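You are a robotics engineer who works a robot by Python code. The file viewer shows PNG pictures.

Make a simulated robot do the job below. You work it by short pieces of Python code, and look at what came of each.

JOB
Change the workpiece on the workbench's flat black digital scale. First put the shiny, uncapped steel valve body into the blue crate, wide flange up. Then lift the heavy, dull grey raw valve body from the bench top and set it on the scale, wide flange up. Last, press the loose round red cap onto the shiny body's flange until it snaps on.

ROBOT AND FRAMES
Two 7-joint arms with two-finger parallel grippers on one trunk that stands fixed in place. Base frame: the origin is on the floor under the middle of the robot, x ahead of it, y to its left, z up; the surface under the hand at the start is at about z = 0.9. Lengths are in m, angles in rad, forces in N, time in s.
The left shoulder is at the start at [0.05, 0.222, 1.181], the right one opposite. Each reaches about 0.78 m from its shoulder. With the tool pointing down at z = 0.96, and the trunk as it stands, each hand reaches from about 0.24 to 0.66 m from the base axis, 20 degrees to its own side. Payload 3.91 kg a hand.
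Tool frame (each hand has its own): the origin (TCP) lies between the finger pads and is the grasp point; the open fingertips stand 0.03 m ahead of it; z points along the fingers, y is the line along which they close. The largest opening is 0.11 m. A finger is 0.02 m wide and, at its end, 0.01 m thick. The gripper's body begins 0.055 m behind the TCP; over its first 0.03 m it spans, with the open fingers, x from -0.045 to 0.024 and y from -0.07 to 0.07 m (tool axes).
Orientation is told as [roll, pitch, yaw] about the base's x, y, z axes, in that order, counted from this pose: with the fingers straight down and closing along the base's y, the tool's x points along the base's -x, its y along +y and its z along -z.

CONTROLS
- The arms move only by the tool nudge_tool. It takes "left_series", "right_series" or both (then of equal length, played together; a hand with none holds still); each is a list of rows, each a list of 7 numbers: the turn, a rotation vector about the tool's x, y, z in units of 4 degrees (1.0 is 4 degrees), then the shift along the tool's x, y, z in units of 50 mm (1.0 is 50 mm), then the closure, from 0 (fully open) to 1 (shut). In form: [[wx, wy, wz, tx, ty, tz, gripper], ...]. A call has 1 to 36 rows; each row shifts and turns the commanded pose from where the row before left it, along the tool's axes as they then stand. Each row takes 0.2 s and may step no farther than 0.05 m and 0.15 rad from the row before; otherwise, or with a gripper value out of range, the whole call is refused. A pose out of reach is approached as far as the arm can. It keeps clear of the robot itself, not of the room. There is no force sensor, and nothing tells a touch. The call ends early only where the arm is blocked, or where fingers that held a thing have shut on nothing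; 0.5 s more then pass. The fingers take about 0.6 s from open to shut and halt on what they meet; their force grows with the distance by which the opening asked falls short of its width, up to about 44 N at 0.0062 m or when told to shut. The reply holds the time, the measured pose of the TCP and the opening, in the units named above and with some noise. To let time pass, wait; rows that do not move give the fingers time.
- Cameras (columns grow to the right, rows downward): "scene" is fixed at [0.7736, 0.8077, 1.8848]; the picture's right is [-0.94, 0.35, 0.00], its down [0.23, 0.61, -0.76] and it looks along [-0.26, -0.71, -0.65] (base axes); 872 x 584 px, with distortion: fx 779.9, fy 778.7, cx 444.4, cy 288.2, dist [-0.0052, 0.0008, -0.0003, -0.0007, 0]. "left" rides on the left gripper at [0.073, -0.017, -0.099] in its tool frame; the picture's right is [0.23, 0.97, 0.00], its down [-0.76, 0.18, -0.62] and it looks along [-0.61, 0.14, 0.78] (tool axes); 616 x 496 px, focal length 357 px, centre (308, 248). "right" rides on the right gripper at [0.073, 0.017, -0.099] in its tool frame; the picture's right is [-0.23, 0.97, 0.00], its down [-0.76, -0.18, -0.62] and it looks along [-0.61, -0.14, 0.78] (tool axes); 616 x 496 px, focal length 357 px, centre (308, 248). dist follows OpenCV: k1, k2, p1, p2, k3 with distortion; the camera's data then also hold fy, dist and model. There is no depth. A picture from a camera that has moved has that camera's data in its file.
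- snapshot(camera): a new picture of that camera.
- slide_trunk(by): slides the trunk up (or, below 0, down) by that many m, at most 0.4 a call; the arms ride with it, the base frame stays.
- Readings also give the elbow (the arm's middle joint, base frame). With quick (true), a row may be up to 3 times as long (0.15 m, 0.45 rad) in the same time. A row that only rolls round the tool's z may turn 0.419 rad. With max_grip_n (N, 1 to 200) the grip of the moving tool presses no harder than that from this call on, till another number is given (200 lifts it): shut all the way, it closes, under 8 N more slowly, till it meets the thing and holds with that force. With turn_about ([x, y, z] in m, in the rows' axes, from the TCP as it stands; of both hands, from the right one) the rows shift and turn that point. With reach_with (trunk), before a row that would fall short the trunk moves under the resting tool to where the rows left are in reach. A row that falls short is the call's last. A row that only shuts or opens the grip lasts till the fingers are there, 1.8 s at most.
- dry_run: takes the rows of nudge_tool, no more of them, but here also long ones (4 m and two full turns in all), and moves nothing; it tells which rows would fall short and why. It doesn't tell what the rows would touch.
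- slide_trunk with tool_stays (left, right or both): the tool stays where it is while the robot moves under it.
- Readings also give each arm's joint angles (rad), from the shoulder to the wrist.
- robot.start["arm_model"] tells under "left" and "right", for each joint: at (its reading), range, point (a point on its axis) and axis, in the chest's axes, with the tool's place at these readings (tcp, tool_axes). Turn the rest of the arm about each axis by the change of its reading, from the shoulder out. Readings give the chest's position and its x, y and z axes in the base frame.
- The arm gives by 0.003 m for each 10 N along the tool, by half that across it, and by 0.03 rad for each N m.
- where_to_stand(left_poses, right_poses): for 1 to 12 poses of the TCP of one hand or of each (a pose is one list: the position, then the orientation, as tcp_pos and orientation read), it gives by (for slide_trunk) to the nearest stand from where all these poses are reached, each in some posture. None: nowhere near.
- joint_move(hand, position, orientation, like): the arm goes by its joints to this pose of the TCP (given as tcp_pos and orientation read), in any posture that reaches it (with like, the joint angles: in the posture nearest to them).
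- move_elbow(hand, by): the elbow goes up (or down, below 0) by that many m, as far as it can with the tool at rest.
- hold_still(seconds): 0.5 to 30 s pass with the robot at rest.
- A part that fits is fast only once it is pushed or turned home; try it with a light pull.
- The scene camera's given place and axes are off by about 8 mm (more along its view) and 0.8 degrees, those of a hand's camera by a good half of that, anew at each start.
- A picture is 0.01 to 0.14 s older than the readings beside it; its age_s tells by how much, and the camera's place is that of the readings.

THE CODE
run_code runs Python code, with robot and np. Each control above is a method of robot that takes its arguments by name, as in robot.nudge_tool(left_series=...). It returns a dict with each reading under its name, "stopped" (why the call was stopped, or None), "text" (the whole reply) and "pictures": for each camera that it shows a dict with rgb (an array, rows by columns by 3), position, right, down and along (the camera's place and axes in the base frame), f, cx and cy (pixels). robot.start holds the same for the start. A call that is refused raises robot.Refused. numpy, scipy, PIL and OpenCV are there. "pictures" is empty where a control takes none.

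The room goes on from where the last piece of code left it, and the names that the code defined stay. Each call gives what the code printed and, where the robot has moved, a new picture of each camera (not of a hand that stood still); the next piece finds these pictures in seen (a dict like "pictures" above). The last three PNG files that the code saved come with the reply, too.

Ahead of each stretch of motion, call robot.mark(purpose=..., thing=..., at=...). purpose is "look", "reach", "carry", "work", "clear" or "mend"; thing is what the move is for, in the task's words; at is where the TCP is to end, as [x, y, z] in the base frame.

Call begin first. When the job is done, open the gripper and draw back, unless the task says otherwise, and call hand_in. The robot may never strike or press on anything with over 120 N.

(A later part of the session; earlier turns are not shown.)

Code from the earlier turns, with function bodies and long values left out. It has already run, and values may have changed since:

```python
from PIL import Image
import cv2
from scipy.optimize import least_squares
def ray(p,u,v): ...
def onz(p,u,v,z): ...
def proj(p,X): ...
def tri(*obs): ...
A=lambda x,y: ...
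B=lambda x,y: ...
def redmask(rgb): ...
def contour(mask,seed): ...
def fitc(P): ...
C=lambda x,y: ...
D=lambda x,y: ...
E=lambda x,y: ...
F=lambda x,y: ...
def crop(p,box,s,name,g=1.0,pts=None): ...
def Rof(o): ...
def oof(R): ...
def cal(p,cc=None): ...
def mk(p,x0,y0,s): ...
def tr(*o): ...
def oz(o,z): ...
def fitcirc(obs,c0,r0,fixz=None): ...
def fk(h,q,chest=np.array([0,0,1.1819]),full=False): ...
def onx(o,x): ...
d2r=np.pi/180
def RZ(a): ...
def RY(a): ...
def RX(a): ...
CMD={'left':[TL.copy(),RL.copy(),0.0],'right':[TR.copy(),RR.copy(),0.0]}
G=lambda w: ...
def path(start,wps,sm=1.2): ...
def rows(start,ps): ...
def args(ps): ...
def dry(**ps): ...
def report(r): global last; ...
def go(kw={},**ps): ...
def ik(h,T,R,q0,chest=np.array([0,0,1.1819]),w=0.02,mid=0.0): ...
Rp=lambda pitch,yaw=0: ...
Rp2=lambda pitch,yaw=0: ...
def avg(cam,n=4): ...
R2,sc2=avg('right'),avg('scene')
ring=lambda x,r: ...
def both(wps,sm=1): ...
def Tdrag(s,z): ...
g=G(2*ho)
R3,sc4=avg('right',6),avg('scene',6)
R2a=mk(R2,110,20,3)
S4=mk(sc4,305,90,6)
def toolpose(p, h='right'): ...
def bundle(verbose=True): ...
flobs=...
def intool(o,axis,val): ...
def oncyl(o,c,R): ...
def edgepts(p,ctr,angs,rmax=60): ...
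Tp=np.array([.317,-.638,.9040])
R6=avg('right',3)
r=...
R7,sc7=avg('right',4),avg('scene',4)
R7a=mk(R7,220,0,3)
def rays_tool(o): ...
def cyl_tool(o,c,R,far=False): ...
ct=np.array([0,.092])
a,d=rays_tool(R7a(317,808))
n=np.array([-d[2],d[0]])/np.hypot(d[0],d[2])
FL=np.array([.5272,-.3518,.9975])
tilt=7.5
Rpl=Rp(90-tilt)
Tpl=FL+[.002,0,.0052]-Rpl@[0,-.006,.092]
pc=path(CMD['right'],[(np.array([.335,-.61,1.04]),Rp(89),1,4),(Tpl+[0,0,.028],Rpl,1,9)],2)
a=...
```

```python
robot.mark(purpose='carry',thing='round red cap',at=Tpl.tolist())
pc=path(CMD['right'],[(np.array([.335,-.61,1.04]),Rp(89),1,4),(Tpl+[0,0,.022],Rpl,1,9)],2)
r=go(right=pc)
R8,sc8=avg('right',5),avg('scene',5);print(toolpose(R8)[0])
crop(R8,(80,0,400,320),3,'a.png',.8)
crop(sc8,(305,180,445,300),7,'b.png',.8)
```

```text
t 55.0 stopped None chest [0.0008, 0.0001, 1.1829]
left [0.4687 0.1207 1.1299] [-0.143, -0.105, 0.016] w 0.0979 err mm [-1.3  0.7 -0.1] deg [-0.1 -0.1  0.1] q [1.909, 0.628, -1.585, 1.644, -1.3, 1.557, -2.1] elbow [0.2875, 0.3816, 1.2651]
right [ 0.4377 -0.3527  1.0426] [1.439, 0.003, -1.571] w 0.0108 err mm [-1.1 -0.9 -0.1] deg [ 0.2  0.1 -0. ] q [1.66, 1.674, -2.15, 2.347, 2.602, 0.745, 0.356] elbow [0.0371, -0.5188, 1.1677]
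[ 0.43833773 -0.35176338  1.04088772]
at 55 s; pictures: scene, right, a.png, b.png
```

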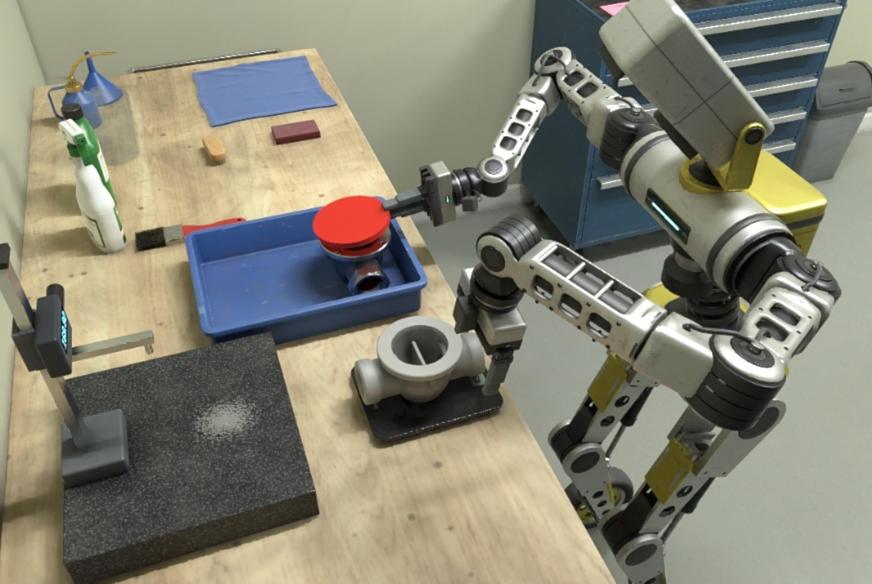

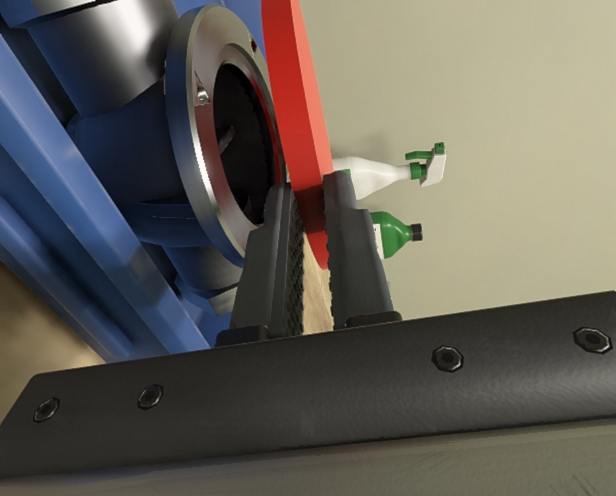

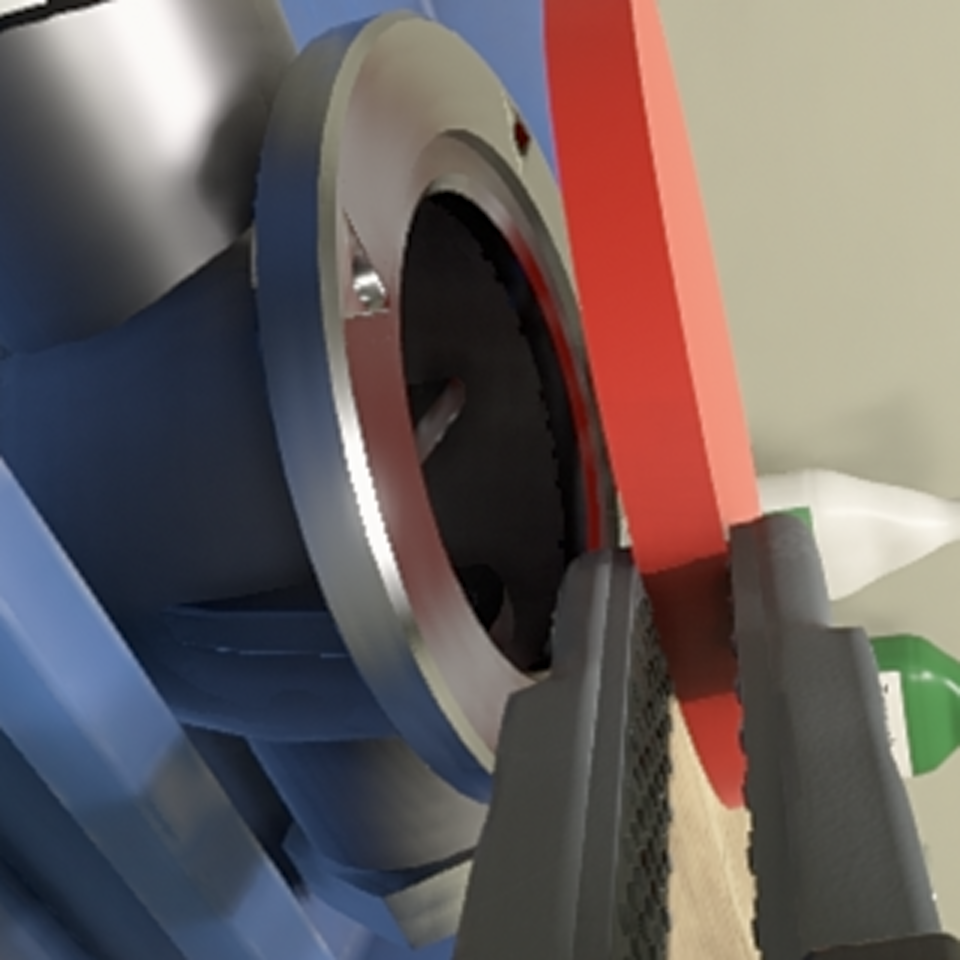

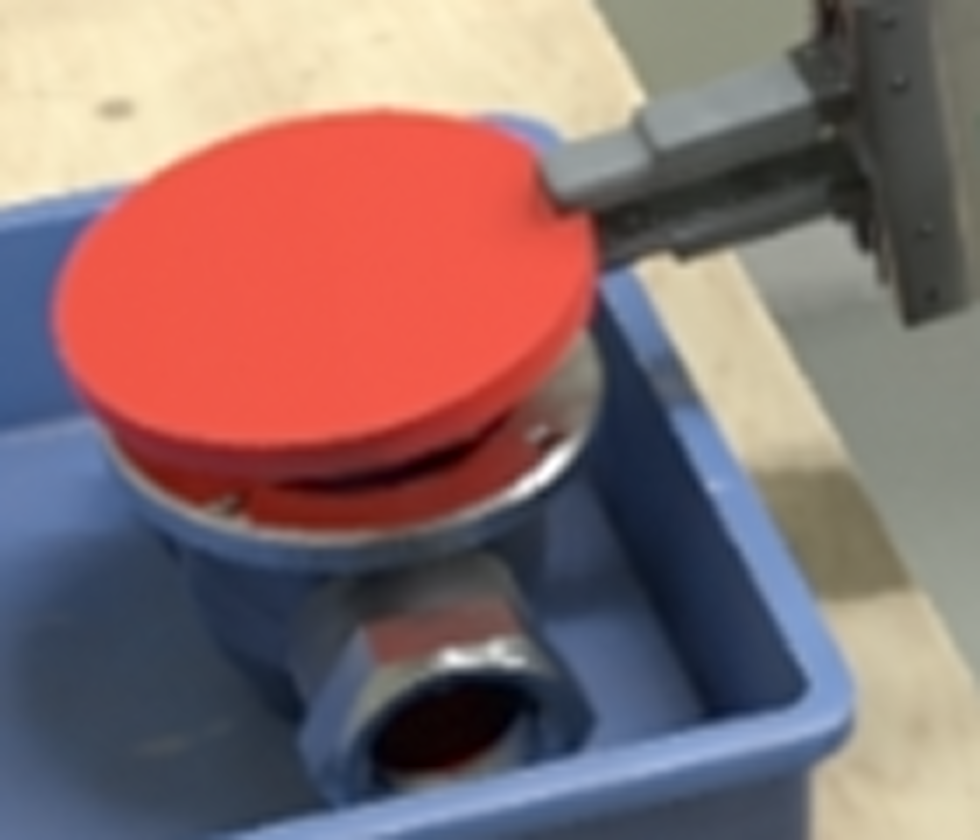

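```python
R8a=mk(R8,80,0,3);S8=mk(sc8,305,180,7)
side_top=[R8a(*q) for q in [(358,45),(332,100),(319,200),(321,310),(337,420),(360,520),(392,610),(430,690),(470,752)]]
side_bot=[R8a(*q) for q in [(302,52),(272,115),(257,210),(260,330),(278,460),(310,570),(350,660),(400,738),(450,785)]]
top_far=[R8a(*q) for q in [(400,15),(440,24),(480,58),(520,112),(555,180)]]
print('side top',fitcirc(side_top,(.527,-.352,.996),.068,fixz=.9963))
def circ_res(obs,c,n,R):
    n=np.array(n)/np.linalg.norm(n);e1=np.cross([0,1,0],n);e1/=np.linalg.norm(e1);e2=np.cross(n,e1);a=np.linspace(0,2*np.pi,1441)
    X=c+R*(np.outer(np.cos(a),e1)+np.outer(np.sin(a),e2));out=[];cache={}
    for p,u,v in obs:
        if id(p) not in cache: cache[id(p)]=proj(cal(p),X)
        q=cache[id(p)];i=np.argmin(np.linalg.norm(q[:-1]-[u,v],axis=1));t=q[i+1]-q[i];t/=np.linalg.norm(t);e=np.array([u,v])-q[i]
        out.append(t[0]*e[1]-t[1]*e[0])
    return out
Z=np.array([0,0,1.])
for Rf_ in (.067,.068):
    s=least_squares(lambda x:circ_res(side_top,x[:3]-.0012*Z,Z,Rf_)+circ_res(side_bot,x[:3]-x[3]*Z,Z,Rf_)+circ_res(top_far,x[:3],Z,Rf_-.001),[.527,-.352,.9975,.01],diff_step=1e-4);print('flange hand cam',Rf_,s.x.round(4),s.fun.std().round(2))
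print('holes',oz(R8a(368,285),.9975),oz(R8a(520,135),.9975))
sfl=[S4(*q) for q in [(83,885),(150,790),(300,743),(450,778),(518,860),(450,965),(300,1008),(150,977)]]
print('flange scene',fitcirc(sfl,(.53,-.35,1),.067,fixz=.997), np.mean([oz(S4(*q),.997) for q in [(467,916),(390,765),(139,816),(200,969)]],0))
print('flange R2',fitcirc(flobs[:12],(.53,-.35,1),.067,fixz=.9975))
ctop_s=[S8(*q) for q in [(53,310),(85,228),(160,168),(260,125),(380,108),(480,124),(593,235),(560,320),(470,388),(360,432),(250,445),(150,425),(80,378)]]
ctop_h=[R8a(*q) for q in [(635,10),(657,200),(695,400),(720,510),(666-8,10),(711-6,200),(749-6,400),(766-5,510)]]
cbot_h=[R8a(*q) for q in [(545,10),(561,200),(596,400),(628,530),(690,745),(715,792)]]
def capres(x):
    n=np.array([x[3],x[4],1]);n/=np.linalg.norm(n)
    return circ_res(ctop_s+ctop_h,x[:3]+.0118*n,n,.0708)+circ_res(cbot_h,x[:3],n,.0708)
s=least_squares(capres,[.529,-.352,1.024,-.12,0.001],diff_step=None);print('cap bottom centre',s.x.round(4),np.round(s.fun,1))
T8,RR8=toolpose(R8);print('expected',T8+RR8@[0,-.006,.092],RR8[:,1])
```

```text
side top (array([ 0.5299, -0.3521,  2.1785,  0.0667]), np.float64(0.00014))
flange hand cam 0.067 [ 0.5276 -0.3512  0.9993  0.0103] 0.74
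flange hand cam 0.068 [ 0.5302 -0.3523  0.9982  0.0104] 0.73
holes [ 0.4911 -0.3108  0.9975] [ 0.5777 -0.3098  0.9975]
flange scene (array([ 0.5264, -0.3493,  1.0278,  0.0679]), np.float64(0.00079)) [ 0.525875 -0.353075  0.997   ]
flange R2 (array([ 0.5277, -0.3521,  1.    ,  0.0665]), np.float64(0.00058))
cap bottom centre [ 0.5305 -0.3527  1.0235  0.1229 -0.0016] [-0.1  0.1 -0.3 -0.3 -0.2 -0.3  1.6  1.2  0.2  0.3  0.3 -0.1 -0.3 -0.3
  1.7  1.1  0.1 -0.9  0.4  0.  -0.5 -2.  -0.6  0.  -0.7 -0.  -1. ]
expected [ 0.52873414 -0.35179621  1.02277187] [1.32231956e-01 7.46025574e-04 9.91165820e-01]
at 55 s; pictures: none, as the robot has not moved
```

```python
Tt=T8+[-.0008,.0007,-.019];print(Tt)
robot.mark(purpose='carry',thing='round red cap',at=Tt.tolist())
r=go(right=path(CMD['right'],[(Tt+[.0003,0,.0005],Rpl,1,3)],1))
R9,sc9=avg('right',4),avg('scene',4);print(toolpose(R9)[0])
crop(R9,(120,0,440,320),3,'a.png',.8)
crop(sc9,(305,180,445,300),7,'b.png',.8)
```

```text
[ 0.43753773 -0.35106338  1.02188772]
t 56.4 stopped None chest [0.0008, 0.0001, 1.1829]
left [0.4686 0.1207 1.13  ] [-0.143, -0.105, 0.016] w 0.0979 err mm [-1.4  0.7  0. ] deg [-0.1 -0.1  0.1] q [1.909, 0.628, -1.585, 1.644, -1.3, 1.557, -2.1] elbow [0.2875, 0.3816, 1.2651]
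right [ 0.4381 -0.3524  1.0237] [1.439, 0.003, -1.571] w 0.0108 err mm [ 0.3 -1.3  1.3] deg [ 0.2  0.1 -0. ] q [1.621, 1.63, -2.194, 2.311, 2.498, 0.787, 0.45] elbow [0.0482, -0.5232, 1.1688]
[ 0.43849337 -0.35186424  1.02087834]
at 56 s; pictures: scene, right, a.png, b.png
```

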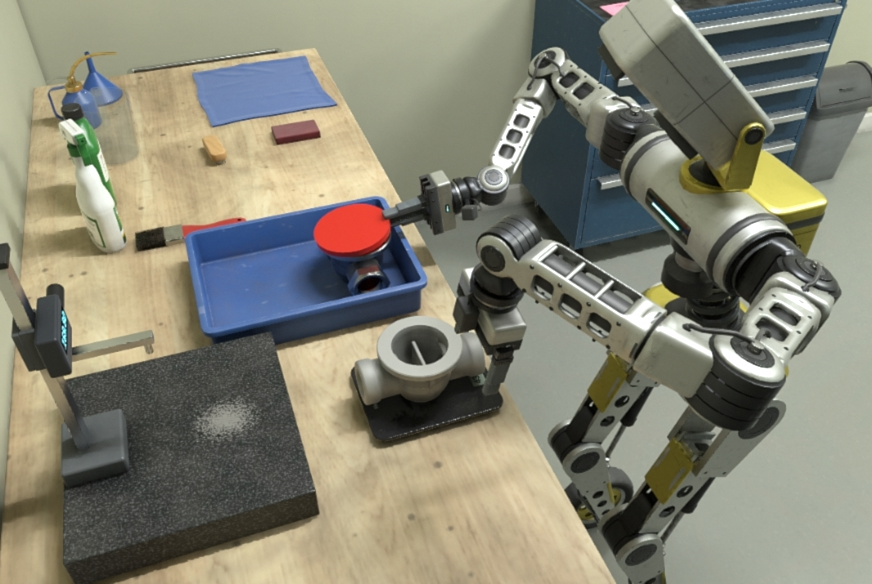

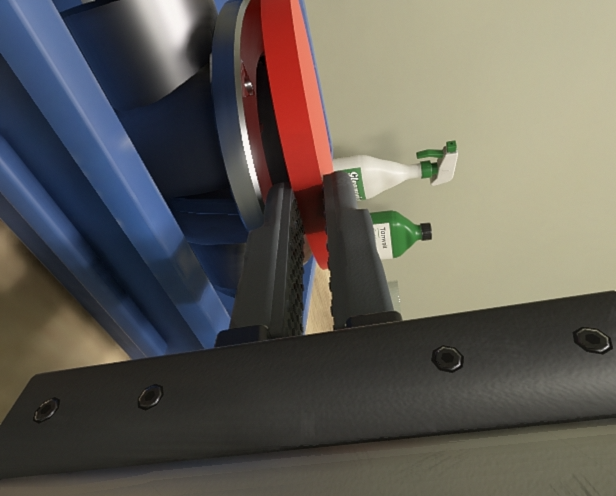

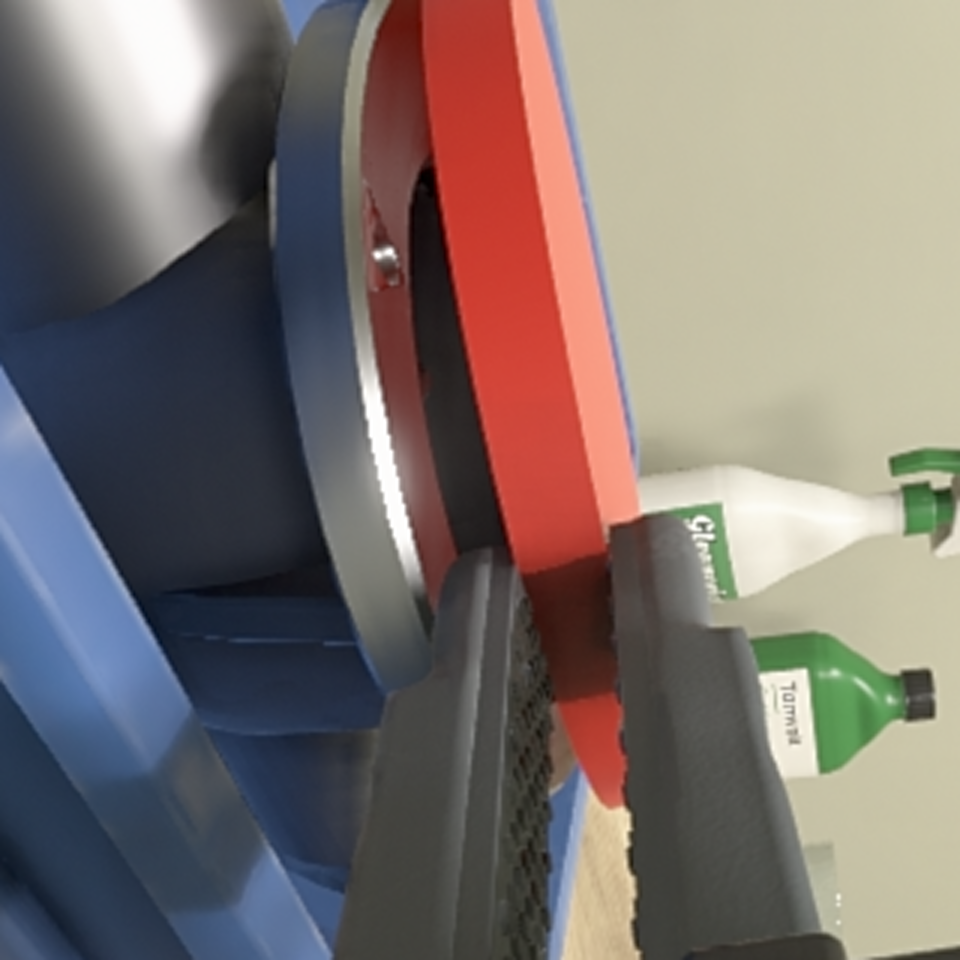

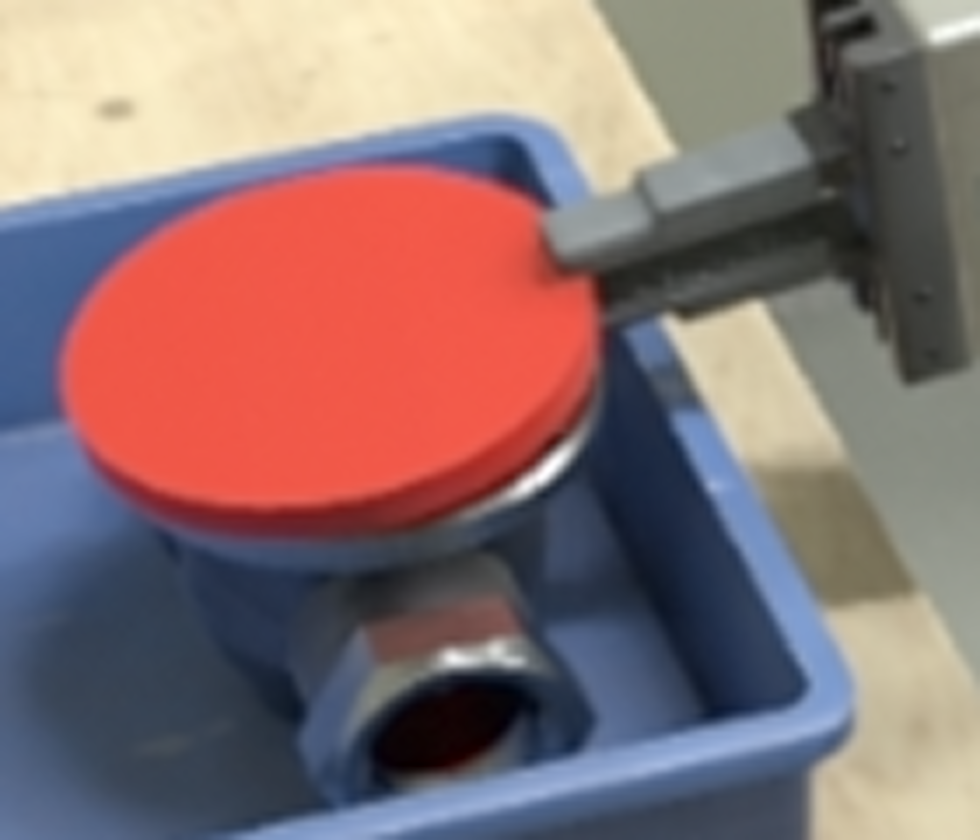

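```python
T=CMD['right'][0].copy();g2=G(.018)
robot.mark(purpose='clear',thing='round red cap',at=(T+[-.025,0,-.012]).tolist())
r=go(right=[[T+[0,0,.0008],Rpl,g2]]*2+[[T+[-x,0,.0008],Rpl,g2] for x in(.003,.007,.010)])
R10,sc10=avg('right',4),avg('scene',4);print(toolpose(R10)[0])
crop(R10,(120,0,440,320),3,'a.png',.8)
crop(sc10,(305,180,445,300),7,'b.png',.8)
```

```text
t 58.0 stopped None chest [0.0007, 0.0001, 1.1828]
left [0.4685 0.1207 1.13  ] [-0.143, -0.105, 0.016] w 0.0979 err mm [-1.5  0.7  0. ] deg [-0.1 -0.1  0.1] q [1.909, 0.628, -1.585, 1.644, -1.3, 1.557, -2.1] elbow [0.2875, 0.3816, 1.2651]
right [ 0.4262 -0.3528  1.0222] [1.439, 0.003, -1.571] w 0.0175 err mm [-1.6 -1.7 -1. ] deg [ 0.2  0.1 -0. ] q [1.607, 1.67, -2.196, 2.342, 2.473, 0.782, 0.449] elbow [0.0405, -0.5194, 1.1683]
[ 0.42687714 -0.35086387  1.02008766]
at 58 s; pictures: scene, right, a.png, b.png
```

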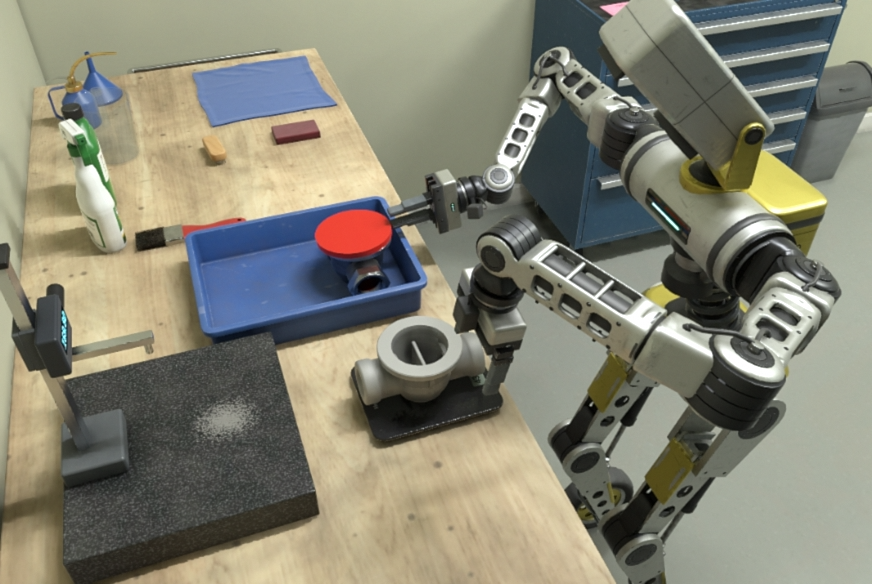

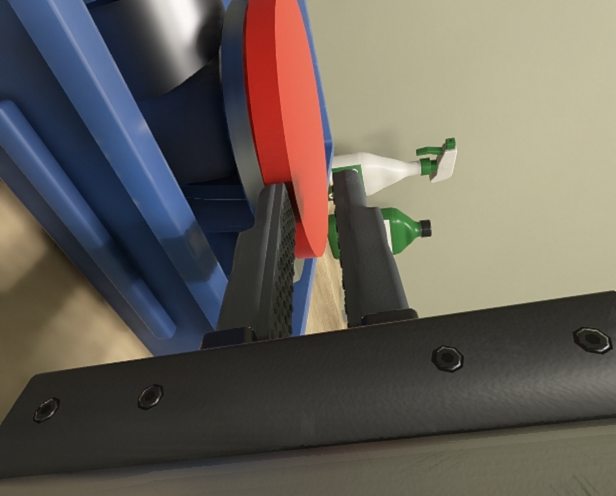

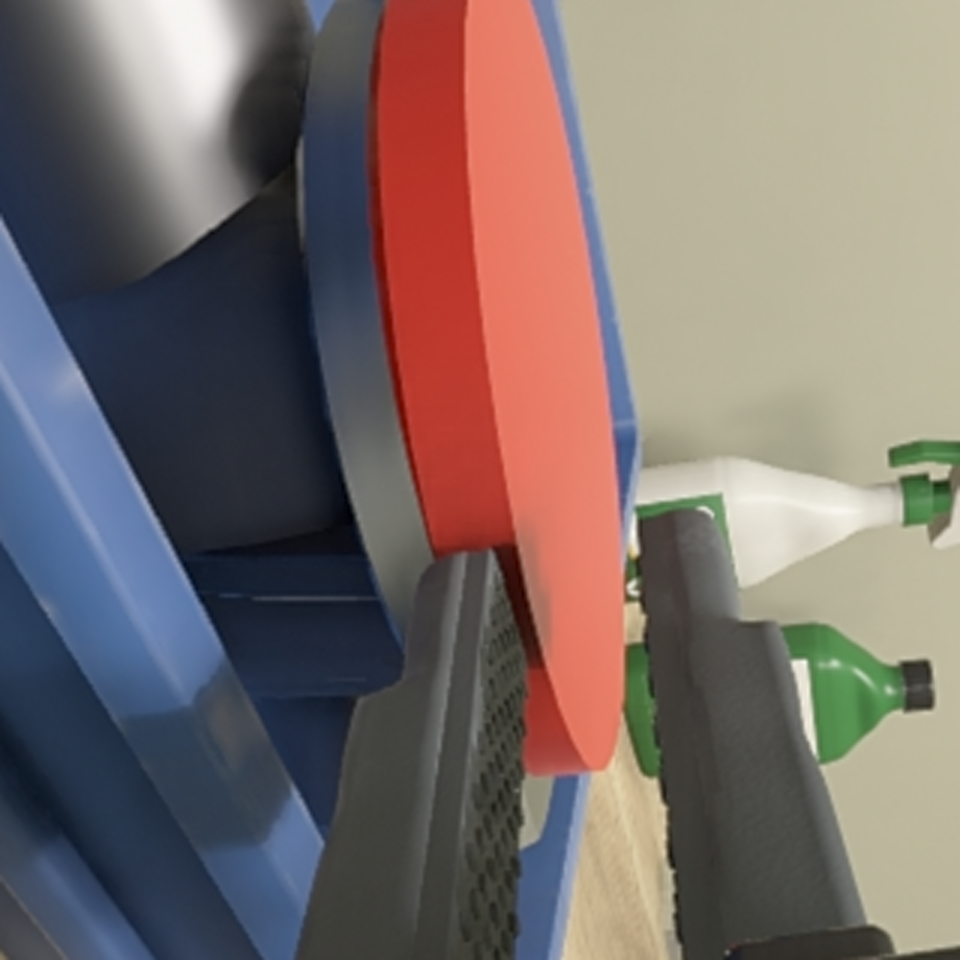

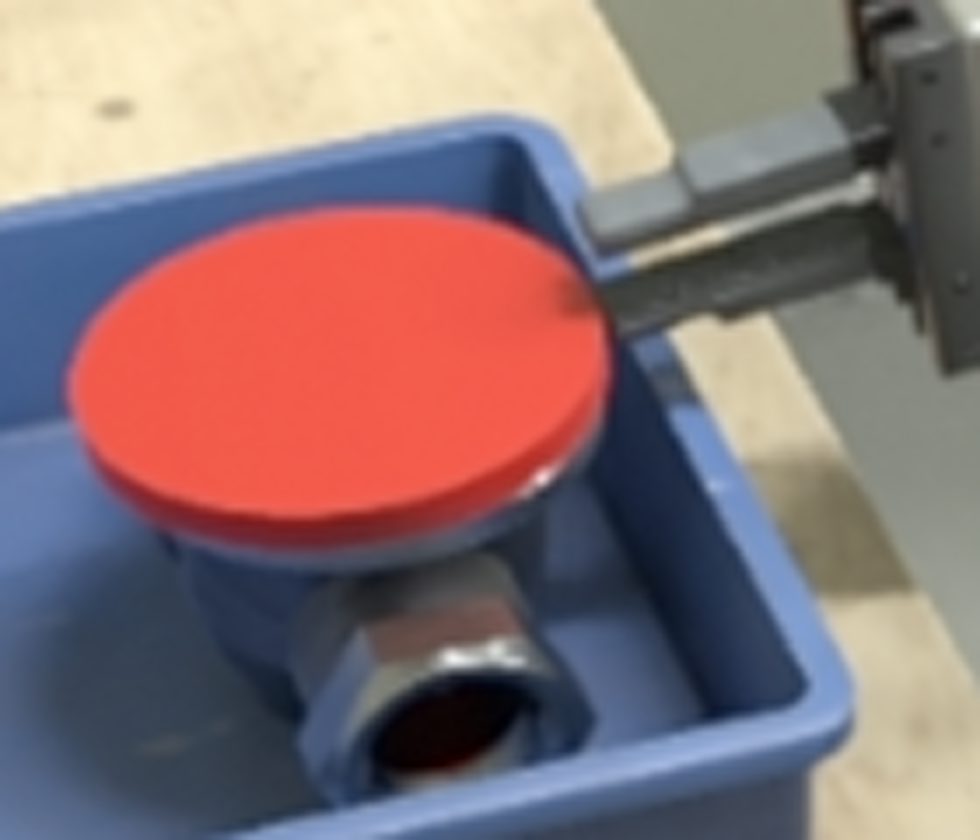

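```python
Rb=mk(R10,120,0,3);Sb=mk(sc10,305,180,7)
ctop_s=[Sb(*q) for q in [(68,385),(100,315),(180,255),(280,217),(390,203),(490,218),(560,256),(610,350),(570,425),(480,482),(370,512),(270,516),(160,490),(95,445)]]
ctop_h=[Rb(*q) for q in [(466,10),(466,150),(480,300),(502,470),(513,540),(548,680),(575,745),(530,10),(574,170),(601,320),(618,480),(623,620),(617,730)]]
cbot_h=[Rb(*q) for q in [(385,10),(378,120),(383,250),(401,390),(430,540)]]
s=least_squares(capres,[.528,-.352,.998,0.02,0.001]);print('cap bottom centre',s.x.round(4),np.round(s.fun,1))
sb=[Rb(*q) for q in [(318,38),(304,130),(308,260),(328,410),(362,540),(398,635)]]
s2=least_squares(lambda x:circ_res(sb,np.array([.5276,-.3512,x[0]]),Z,.067),[.989]);print('flange bottom',s2.x,s2.fun.round(1))
print('cap near bottom',[oncyl(o,s.x[:2],.0708) for o in cbot_h])
print('cap near top',[oncyl(o,s.x[:2],.0708) for o in ctop_h[:7]])
a,d=ray(cal(R10),*Rb(570,774)[1:]);n=np.array([-d[1],d[0]])/np.linalg.norm(d[:2]);print('silhouette dist',n@(s.x[:2]-a[:2]),n@(np.array([.5276,-.3512])-a[:2]),n)
def capres_s(x):
    n=np.array([x[2],x[3],1]);n/=np.linalg.norm(n)
    return circ_res(ctop_s,np.r_[x[:2],s.x[2]]+.0118*n,n,.0708)
print(least_squares(capres_s,[.528,-.352,.02,0.001]).x)
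```

```text
cap bottom centre [ 0.5281 -0.3522  0.9938  0.0477 -0.0494] [ 0.7  0.3  0.1  0.4  0.8  0.8  0.3  1.5  1.6  1.1  0.6  0.3 -0.1 -0.
  0.4  0.5 -0.   0.5  1.   0.4 -0.8 -1.   0.3  0.9  0.4 -0.6 -1.2 -0.5
 -0.9 -0.4 -0.7 -0.7]
flange bottom [0.98727234] [ 0.7  0.1 -0.4  0.2 -0.1 -0.4]
cap near bottom [array([ 0.5034, -0.2859,  0.9986]), array([ 0.4855, -0.2957,  0.9991]), array([ 0.473 , -0.3077,  0.9989]), array([ 0.464 , -0.3221,  0.9987]), array([ 0.4583, -0.3403,  0.9981])]
cap near top [array([ 0.4986, -0.2879,  1.0104]), array([ 0.48  , -0.3003,  1.0106]), array([ 0.4682, -0.3145,  1.0106]), array([ 0.4599, -0.3329,  1.0099]), array([ 0.458 , -0.3419,  1.0093]), array([ 0.4585, -0.3653,  1.0083]), array([ 0.4641, -0.3826,  1.0078])]
silhouette dist 0.06940931710441099 0.06989283130929344 [0.65687591 0.7539987 ]
[ 0.52729827 -0.35199639  0.03623417 -0.02354859]
at 58 s; pictures: none, as the robot has not moved
```

```python
ctr=np.array([.5272,-.3515])
T=CMD['right'][0].copy()
def Tpress(R,d,z): return np.r_[ctr+d,z]-R@[0,-.007,.03]
opts={}
for pit,a in ((10,30),(10,45),(20,30),(20,45),(15,40)):
    R=Rp(pit,a)
    p=path(CMD['right'],[(T+[-.002,0,.028],Rp(80,6),g2,2),(np.array([.485,-.365,1.07]),Rp(50,a*.75),1,5),(Tpress(R,0,1.025),R,1,6),(Tpress(R,0,1.008),R,1,2)],1)
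    opts[pit,a]=p;print(pit,a);dry(right=p+[[Tpress(R,0,.98),R,1]])
```

```text
10 30
right_series 18 max step 0.028 0.119
every row is in reach
10 45
right_series 18 max step 0.028 0.142
every row is in reach
20 30
right_series 18 max step 0.028 0.119
every row is in reach
20 45
right_series 18 max step 0.028 0.142
every row is in reach
15 40
right_series 18 max step 0.028 0.134
every row is in reach
at 58 s; pictures: scene
```

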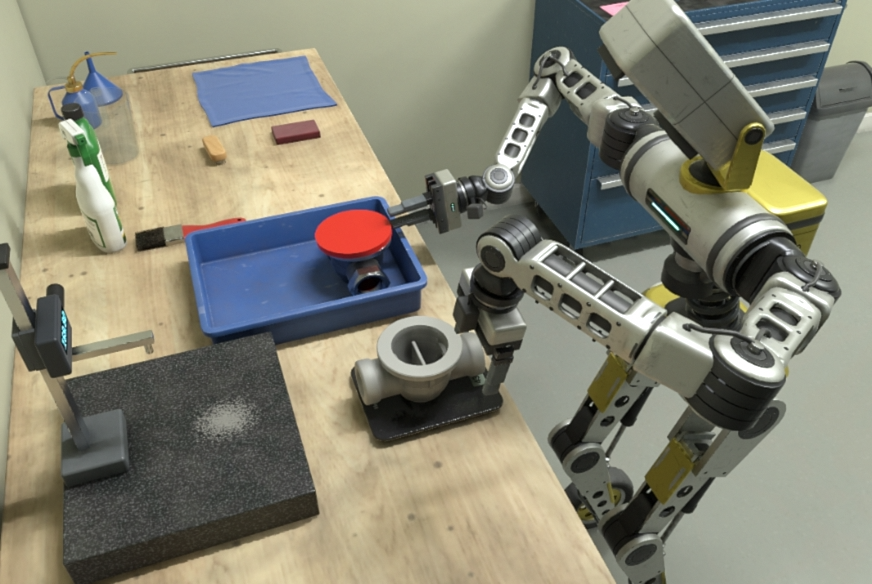

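```python
Rpr=Rp(15,30);e=np.array([-.707,.707])
p=path(CMD['right'],[(T+[-.002,0,.028],Rp(80,6),g2,2),(np.array([.485,-.365,1.07]),Rp(50,23),1,5),(Tpress(Rpr,-.001*e,1.025),Rpr,1,6),(Tpress(Rpr,-.001*e,1.009),Rpr,1,2)],1)
robot.mark(purpose='reach',thing='round red cap',at=Tpress(Rpr,0,1.006).tolist())
r=go(right=p)
Rpre=avg('right',2);print(toolpose(Rpre)[0]-CMD['right'][0])
if r['stopped'] is None:
    robot.mark(purpose='work',thing='round red cap',at=Tpress(Rpr,0,1.0).tolist())
    r=go(right=[[Tpress(Rpr,s_*e,z),Rpr,1] for s_,z in((-.001,1.006),(-.0005,1.0042),(.001,1.0035),(.0025,1.003))])
R11,sc11=avg('right',4),avg('scene',4);print(toolpose(R11)[0]-CMD['right'][0])
crop(Rpre,(0,0,616,400),1,'a.png',1)
crop(sc11,(305,180,445,300),7,'b.png',.8)
```

```text
t 64.2 stopped None chest [-0.0008, 0.0008, 1.1797]
left [0.4685 0.1209 1.1298] [-0.143, -0.105, 0.016] w 0.0979 err mm [-1.5  0.9 -0.2] deg [-0.1 -0.1  0.1] q [1.916, 0.627, -1.592, 1.642, -1.295, 1.555, -2.101] elbow [0.2875, 0.3816, 1.2651]
right [ 0.5272 -0.3544  1.0402] [0.266, 0.003, -1.051] w 0.0 err mm [ 0.2 -1.7  0.4] deg [ 0.3 -0.1 -0.2] q [-0.796, 2.346, 0.452, 1.454, 2.276, -0.944, 1.244] elbow [0.2166, -0.4293, 1.3177]
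[-0.00176855 -0.00124551 -0.00120329]
t 65.3 stopped None chest [-0.001, 0.0009, 1.1798]
left [0.4682 0.1208 1.13  ] [-0.143, -0.107, 0.016] w 0.0979 err mm [-1.8  0.8  0. ] deg [-0.1 -0.2  0.1] q [1.916, 0.627, -1.592, 1.642, -1.295, 1.555, -2.101] elbow [0.2891, 0.3815, 1.2645]
right [ 0.526  -0.3529  1.0387] [0.271, -0.005, -1.048] w 0.0 err mm [ 1.4 -2.7  4.9] deg [ 0.  -0.6 -0. ] q [-0.791, 2.344, 0.445, 1.473, 2.264, -0.927, 1.257] elbow [0.2173, -0.43, 1.3176]
[ 0.00049423 -0.00313825  0.00503497]
at 65 s; pictures: scene, right, a.png, b.png
```

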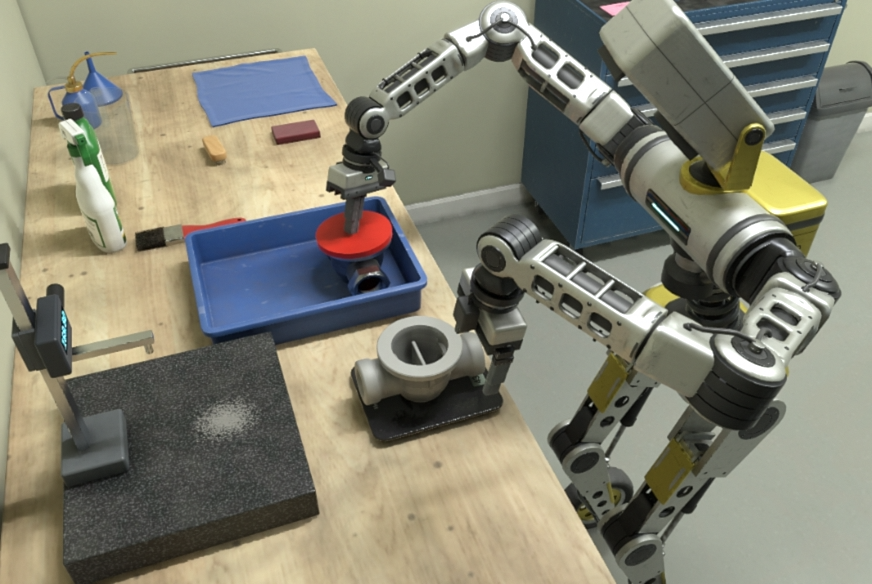

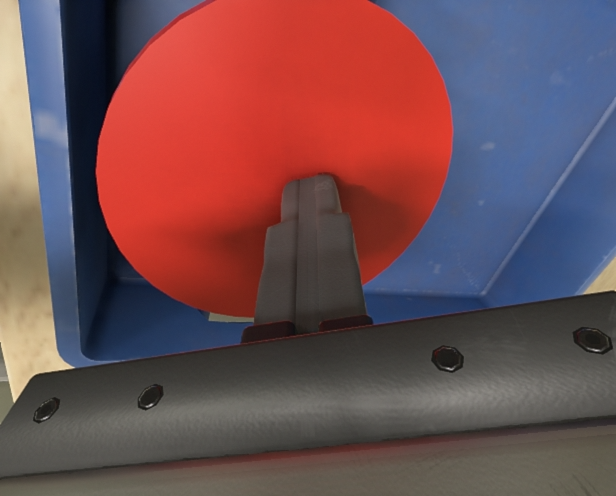

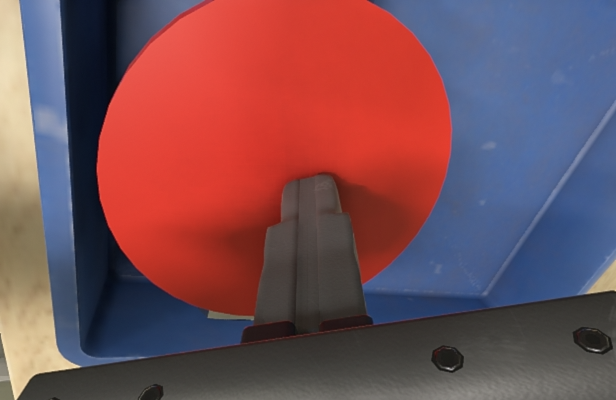

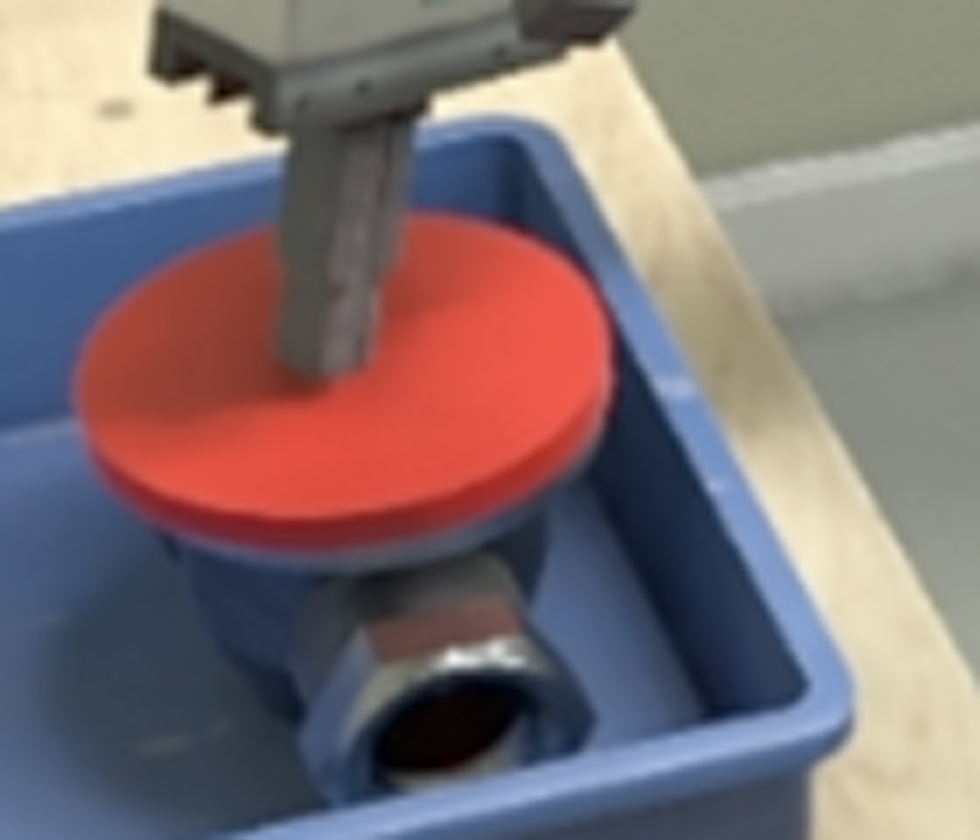

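```python
from scipy.ndimage import map_coordinates
def edges(p,ctr,angs,r0,r1):
    f=p['f32'];v=(f[...,0]-f[...,1]).astype(np.float32);out=[]
    for a in angs*d2r:
        t=np.arange(r0,r1,.1);x=ctr[0]+t*np.cos(a);y=ctr[1]-t*np.sin(a);s=map_coordinates(v,[y,x],order=1)
        i=np.argmax(s<60);th=(s[max(i-30,0)]+s[min(i+30,len(s)-1)])/2;i=np.argmax(s<th)
        if y[i]>3: out.append((p,x[i],y[i]))
    return out
def fitcap(obs,x0=[.528,-.352,1.005,.02,-.02]):
    s=least_squares(lambda x:circ_res(obs,x[:3],[x[3],x[4],1],.0708),x0,loss='soft_l1');return s.x.round(4),s.fun.std().round(2)
ha=np.r_[np.arange(-45,55,6),np.arange(165,240,6)];sa=np.r_[np.arange(10,62,8),np.arange(120,190,8)]
eh=edges(R11,(275,140),ha,135,230);es=edges(sc11,(354,232),sa,17,50)
print('now',fitcap(eh+es),fitcap(eh))
print('before',fitcap(edges(Rpre,(275,140),ha,135,230)+edges(sc10,(354,232),sa[sa>45],17,50)),fitcap(edges(Rpre,(275,140),ha,135,230)))
a=np.hstack([cv2.resize(x['f32'][200:275,308:400].astype(np.float32),None,fx=6,fy=6,interpolation=cv2.INTER_CUBIC) for x in (sc4,sc10,sc11)])
Image.fromarray((255*(np.clip(a,0,255)/255)**.7).astype(np.uint8)).save('a.png')
```

```text
now (array([ 0.5269, -0.3526,  1.006 ,  0.0369, -0.0593]), np.float64(0.94)) (array([ 0.5269, -0.3525,  1.006 ,  0.0367, -0.0564]), np.float64(0.21))
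before (array([ 0.5269, -0.3529,  1.0046,  0.0388, -0.0455]), np.float64(0.53)) (array([ 0.5268, -0.353 ,  1.0046,  0.0397, -0.0552]), np.float64(0.18))
at 65 s; pictures: a.png
```

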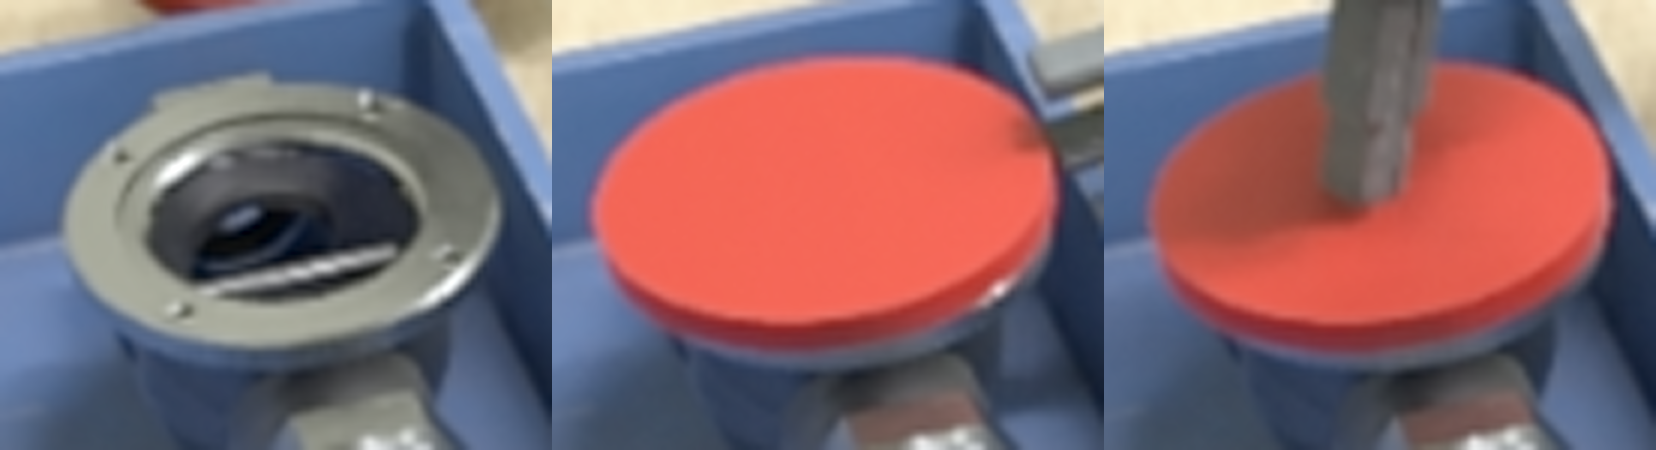

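```python
crop(R10,(215,0,295,150),8,'a.png',.6)
crop(R11,(40,270,280,380),5,'b.png',.7)
# flange outline in R2, automatic along radial lines
aa=np.linspace(0,2*np.pi,200)
circ=lambda c,r:np.c_[c[0]+r*np.cos(aa),c[1]+r*np.sin(aa),np.full(200,c[2])]
crop(R2,(160,20,430,280),4,'c.png',.7,proj(cal(R2),circ([.5272,-.3521,.9963],.0675)))
print('hex R2',[oz(R2a(*q),.978) for q in [(1064,208),(1058,410),(79,431),(165,590)]],'holes',[oz(R2a(*q),.9975) for q in[(755,177),(263,295)]])
```

```text
hex R2 [array([ 0.5087, -0.2556,  0.978 ]), array([ 0.5482, -0.2551,  0.978 ]), array([ 0.5079, -0.4484,  0.978 ]), array([ 0.5473, -0.4495,  0.978 ])] holes [array([ 0.486 , -0.3103,  0.9975]), array([ 0.4857, -0.3936,  0.9975])]
at 65 s; pictures: a.png, b.png, c.png
```

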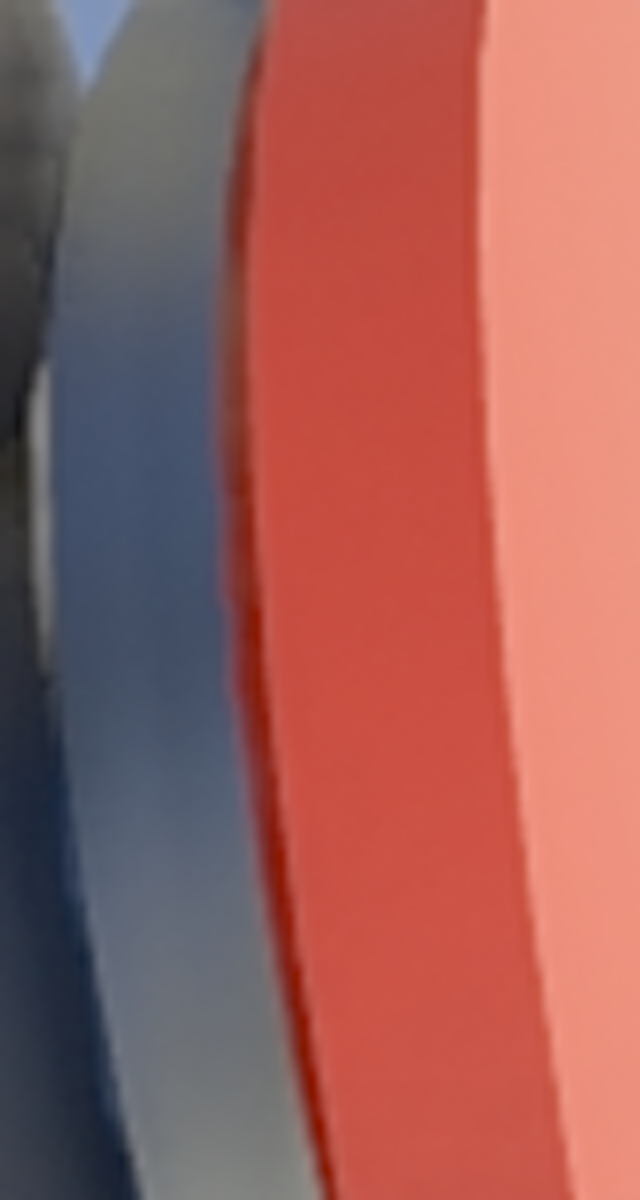

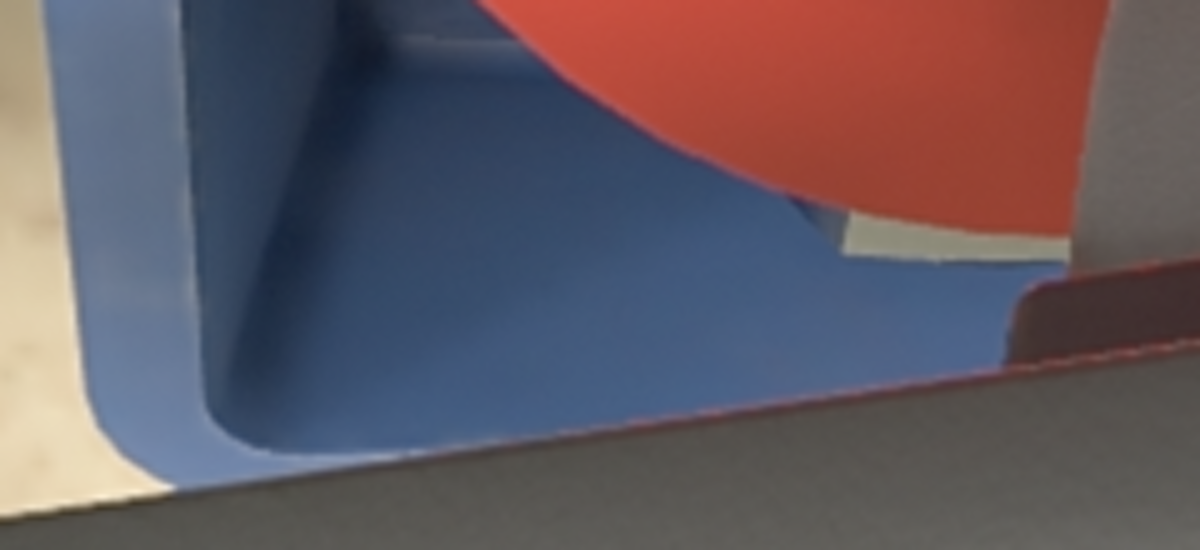

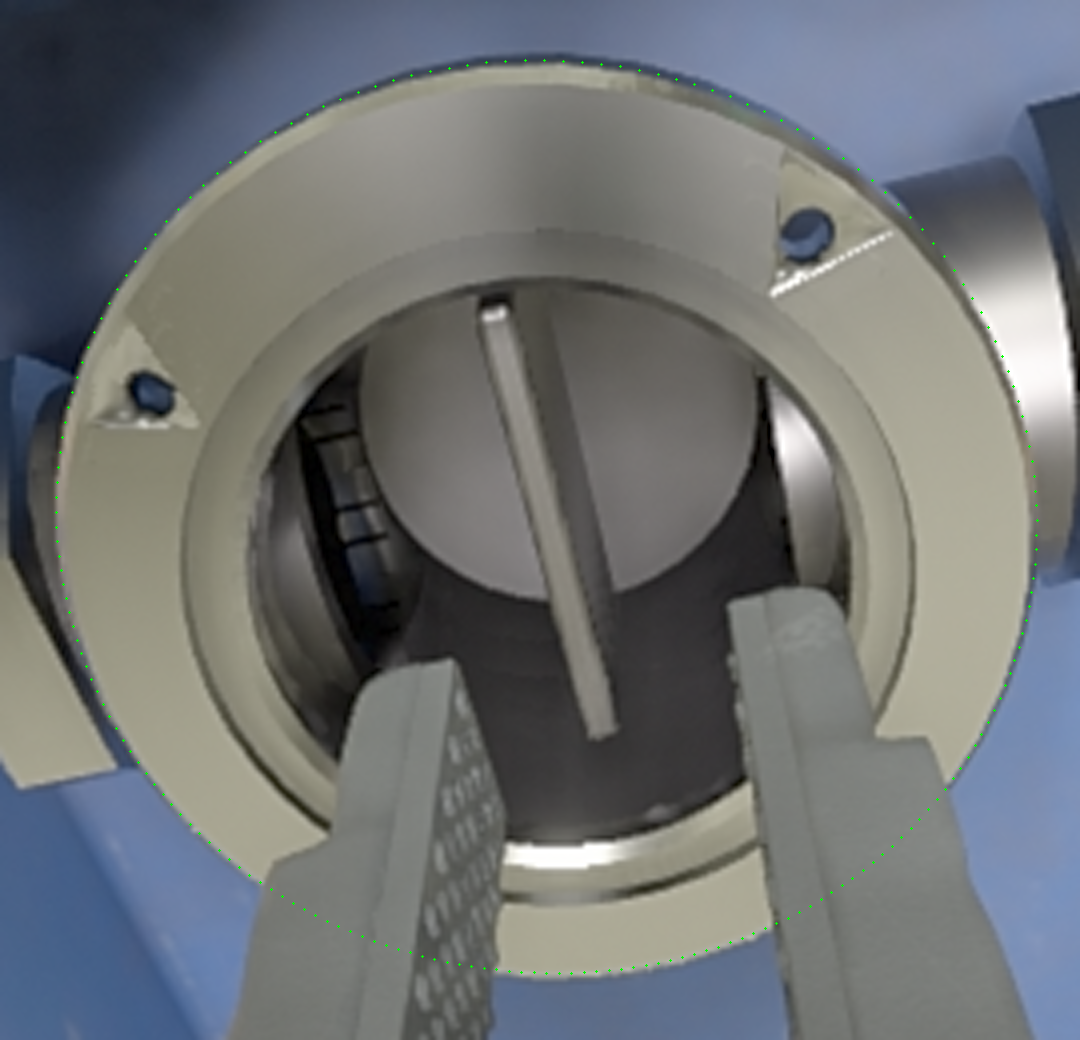

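```python
h=oz(mk(R11,40,270,5)(843,255),.978);print(h,'flange centre in this view',h[:2]+[.0198,.0965])
print([ (z,oz(mk(R11,40,270,5)(843,255),z)) for z in (.977,.979)],cal(R11)['position'])
# shift of the cap in the scene picture
for nm,p_ in (('before',sc10),('now',sc11)):
    print(nm,[np.round(o[1:],2).tolist() for o in edges(p_,(354,232),np.array([0,-20,-50,-90,-130,180,150,125,60]),17,50)])
```

```text
[ 0.5067 -0.4496  0.978 ] flange centre in this view [ 0.5265 -0.3531]
[(0.977, array([ 0.5068, -0.4506,  0.977 ])), (0.979, array([ 0.5065, -0.4486,  0.979 ]))] [ 0.47826544 -0.29468635  1.13254761]
before [[391.5, 232.0], [386.42, 243.8], [372.0, 253.45], [354.0, 256.6], [334.07, 255.75], [314.7, 232.0], [327.67, 216.8], [339.78, 211.69], [367.05, 209.4]]
now [[391.8, 232.0], [387.17, 244.07], [372.19, 253.68], [354.0, 257.3], [333.88, 255.98], [315.5, 232.0], [328.63, 217.35], [344.25, 218.07], [366.65, 210.09]]
at 65 s; pictures: none, as the robot has not moved
```

```python
u30=np.array([.866,.5])
robot.mark(purpose='work',thing='round red cap',at=Tpress(Rpr,0,1.0).tolist())
r=go(right=[[Tpress(Rpr,.003*e+(1.003-z)*.12*u30,z),Rpr,1] for z in(1.0,.997,.994,.991)])
R12,sc12=avg('right',4),avg('scene',4);print(toolpose(R12)[0],toolpose(R12)[0]-CMD['right'][0])
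print('now',fitcap(edges(R12,(275,140),ha,135,230)))
crop(sc12,(305,180,445,300),7,'b.png',.8)
```

```text
t 66.4 stopped None chest [-0.0022, 0.0002, 1.1809]
left [0.4665 0.1208 1.1316] [-0.144, -0.108, 0.014] w 0.0979 err mm [-3.5  0.8  1.6] deg [-0.2 -0.2 -0.1] q [1.916, 0.627, -1.592, 1.642, -1.297, 1.553, -2.101] elbow [0.2891, 0.3815, 1.2645]
right [ 0.5256 -0.3526  1.0369] [0.282, -0.014, -1.05] w 0.0 err mm [ 0.1 -3.4 15.1] deg [-0.1 -1.4 -0.2] q [-0.792, 2.34, 0.445, 1.478, 2.255, -0.909, 1.262] elbow [0.2132, -0.4312, 1.3152]
[ 0.52415405 -0.35238611  1.03817086] [-0.00130329 -0.00322556  0.01638136]
now (array([ 0.5264, -0.3517,  1.0061,  0.0399, -0.0532]), np.float64(0.22))
at 66 s; pictures: scene, b.png
```

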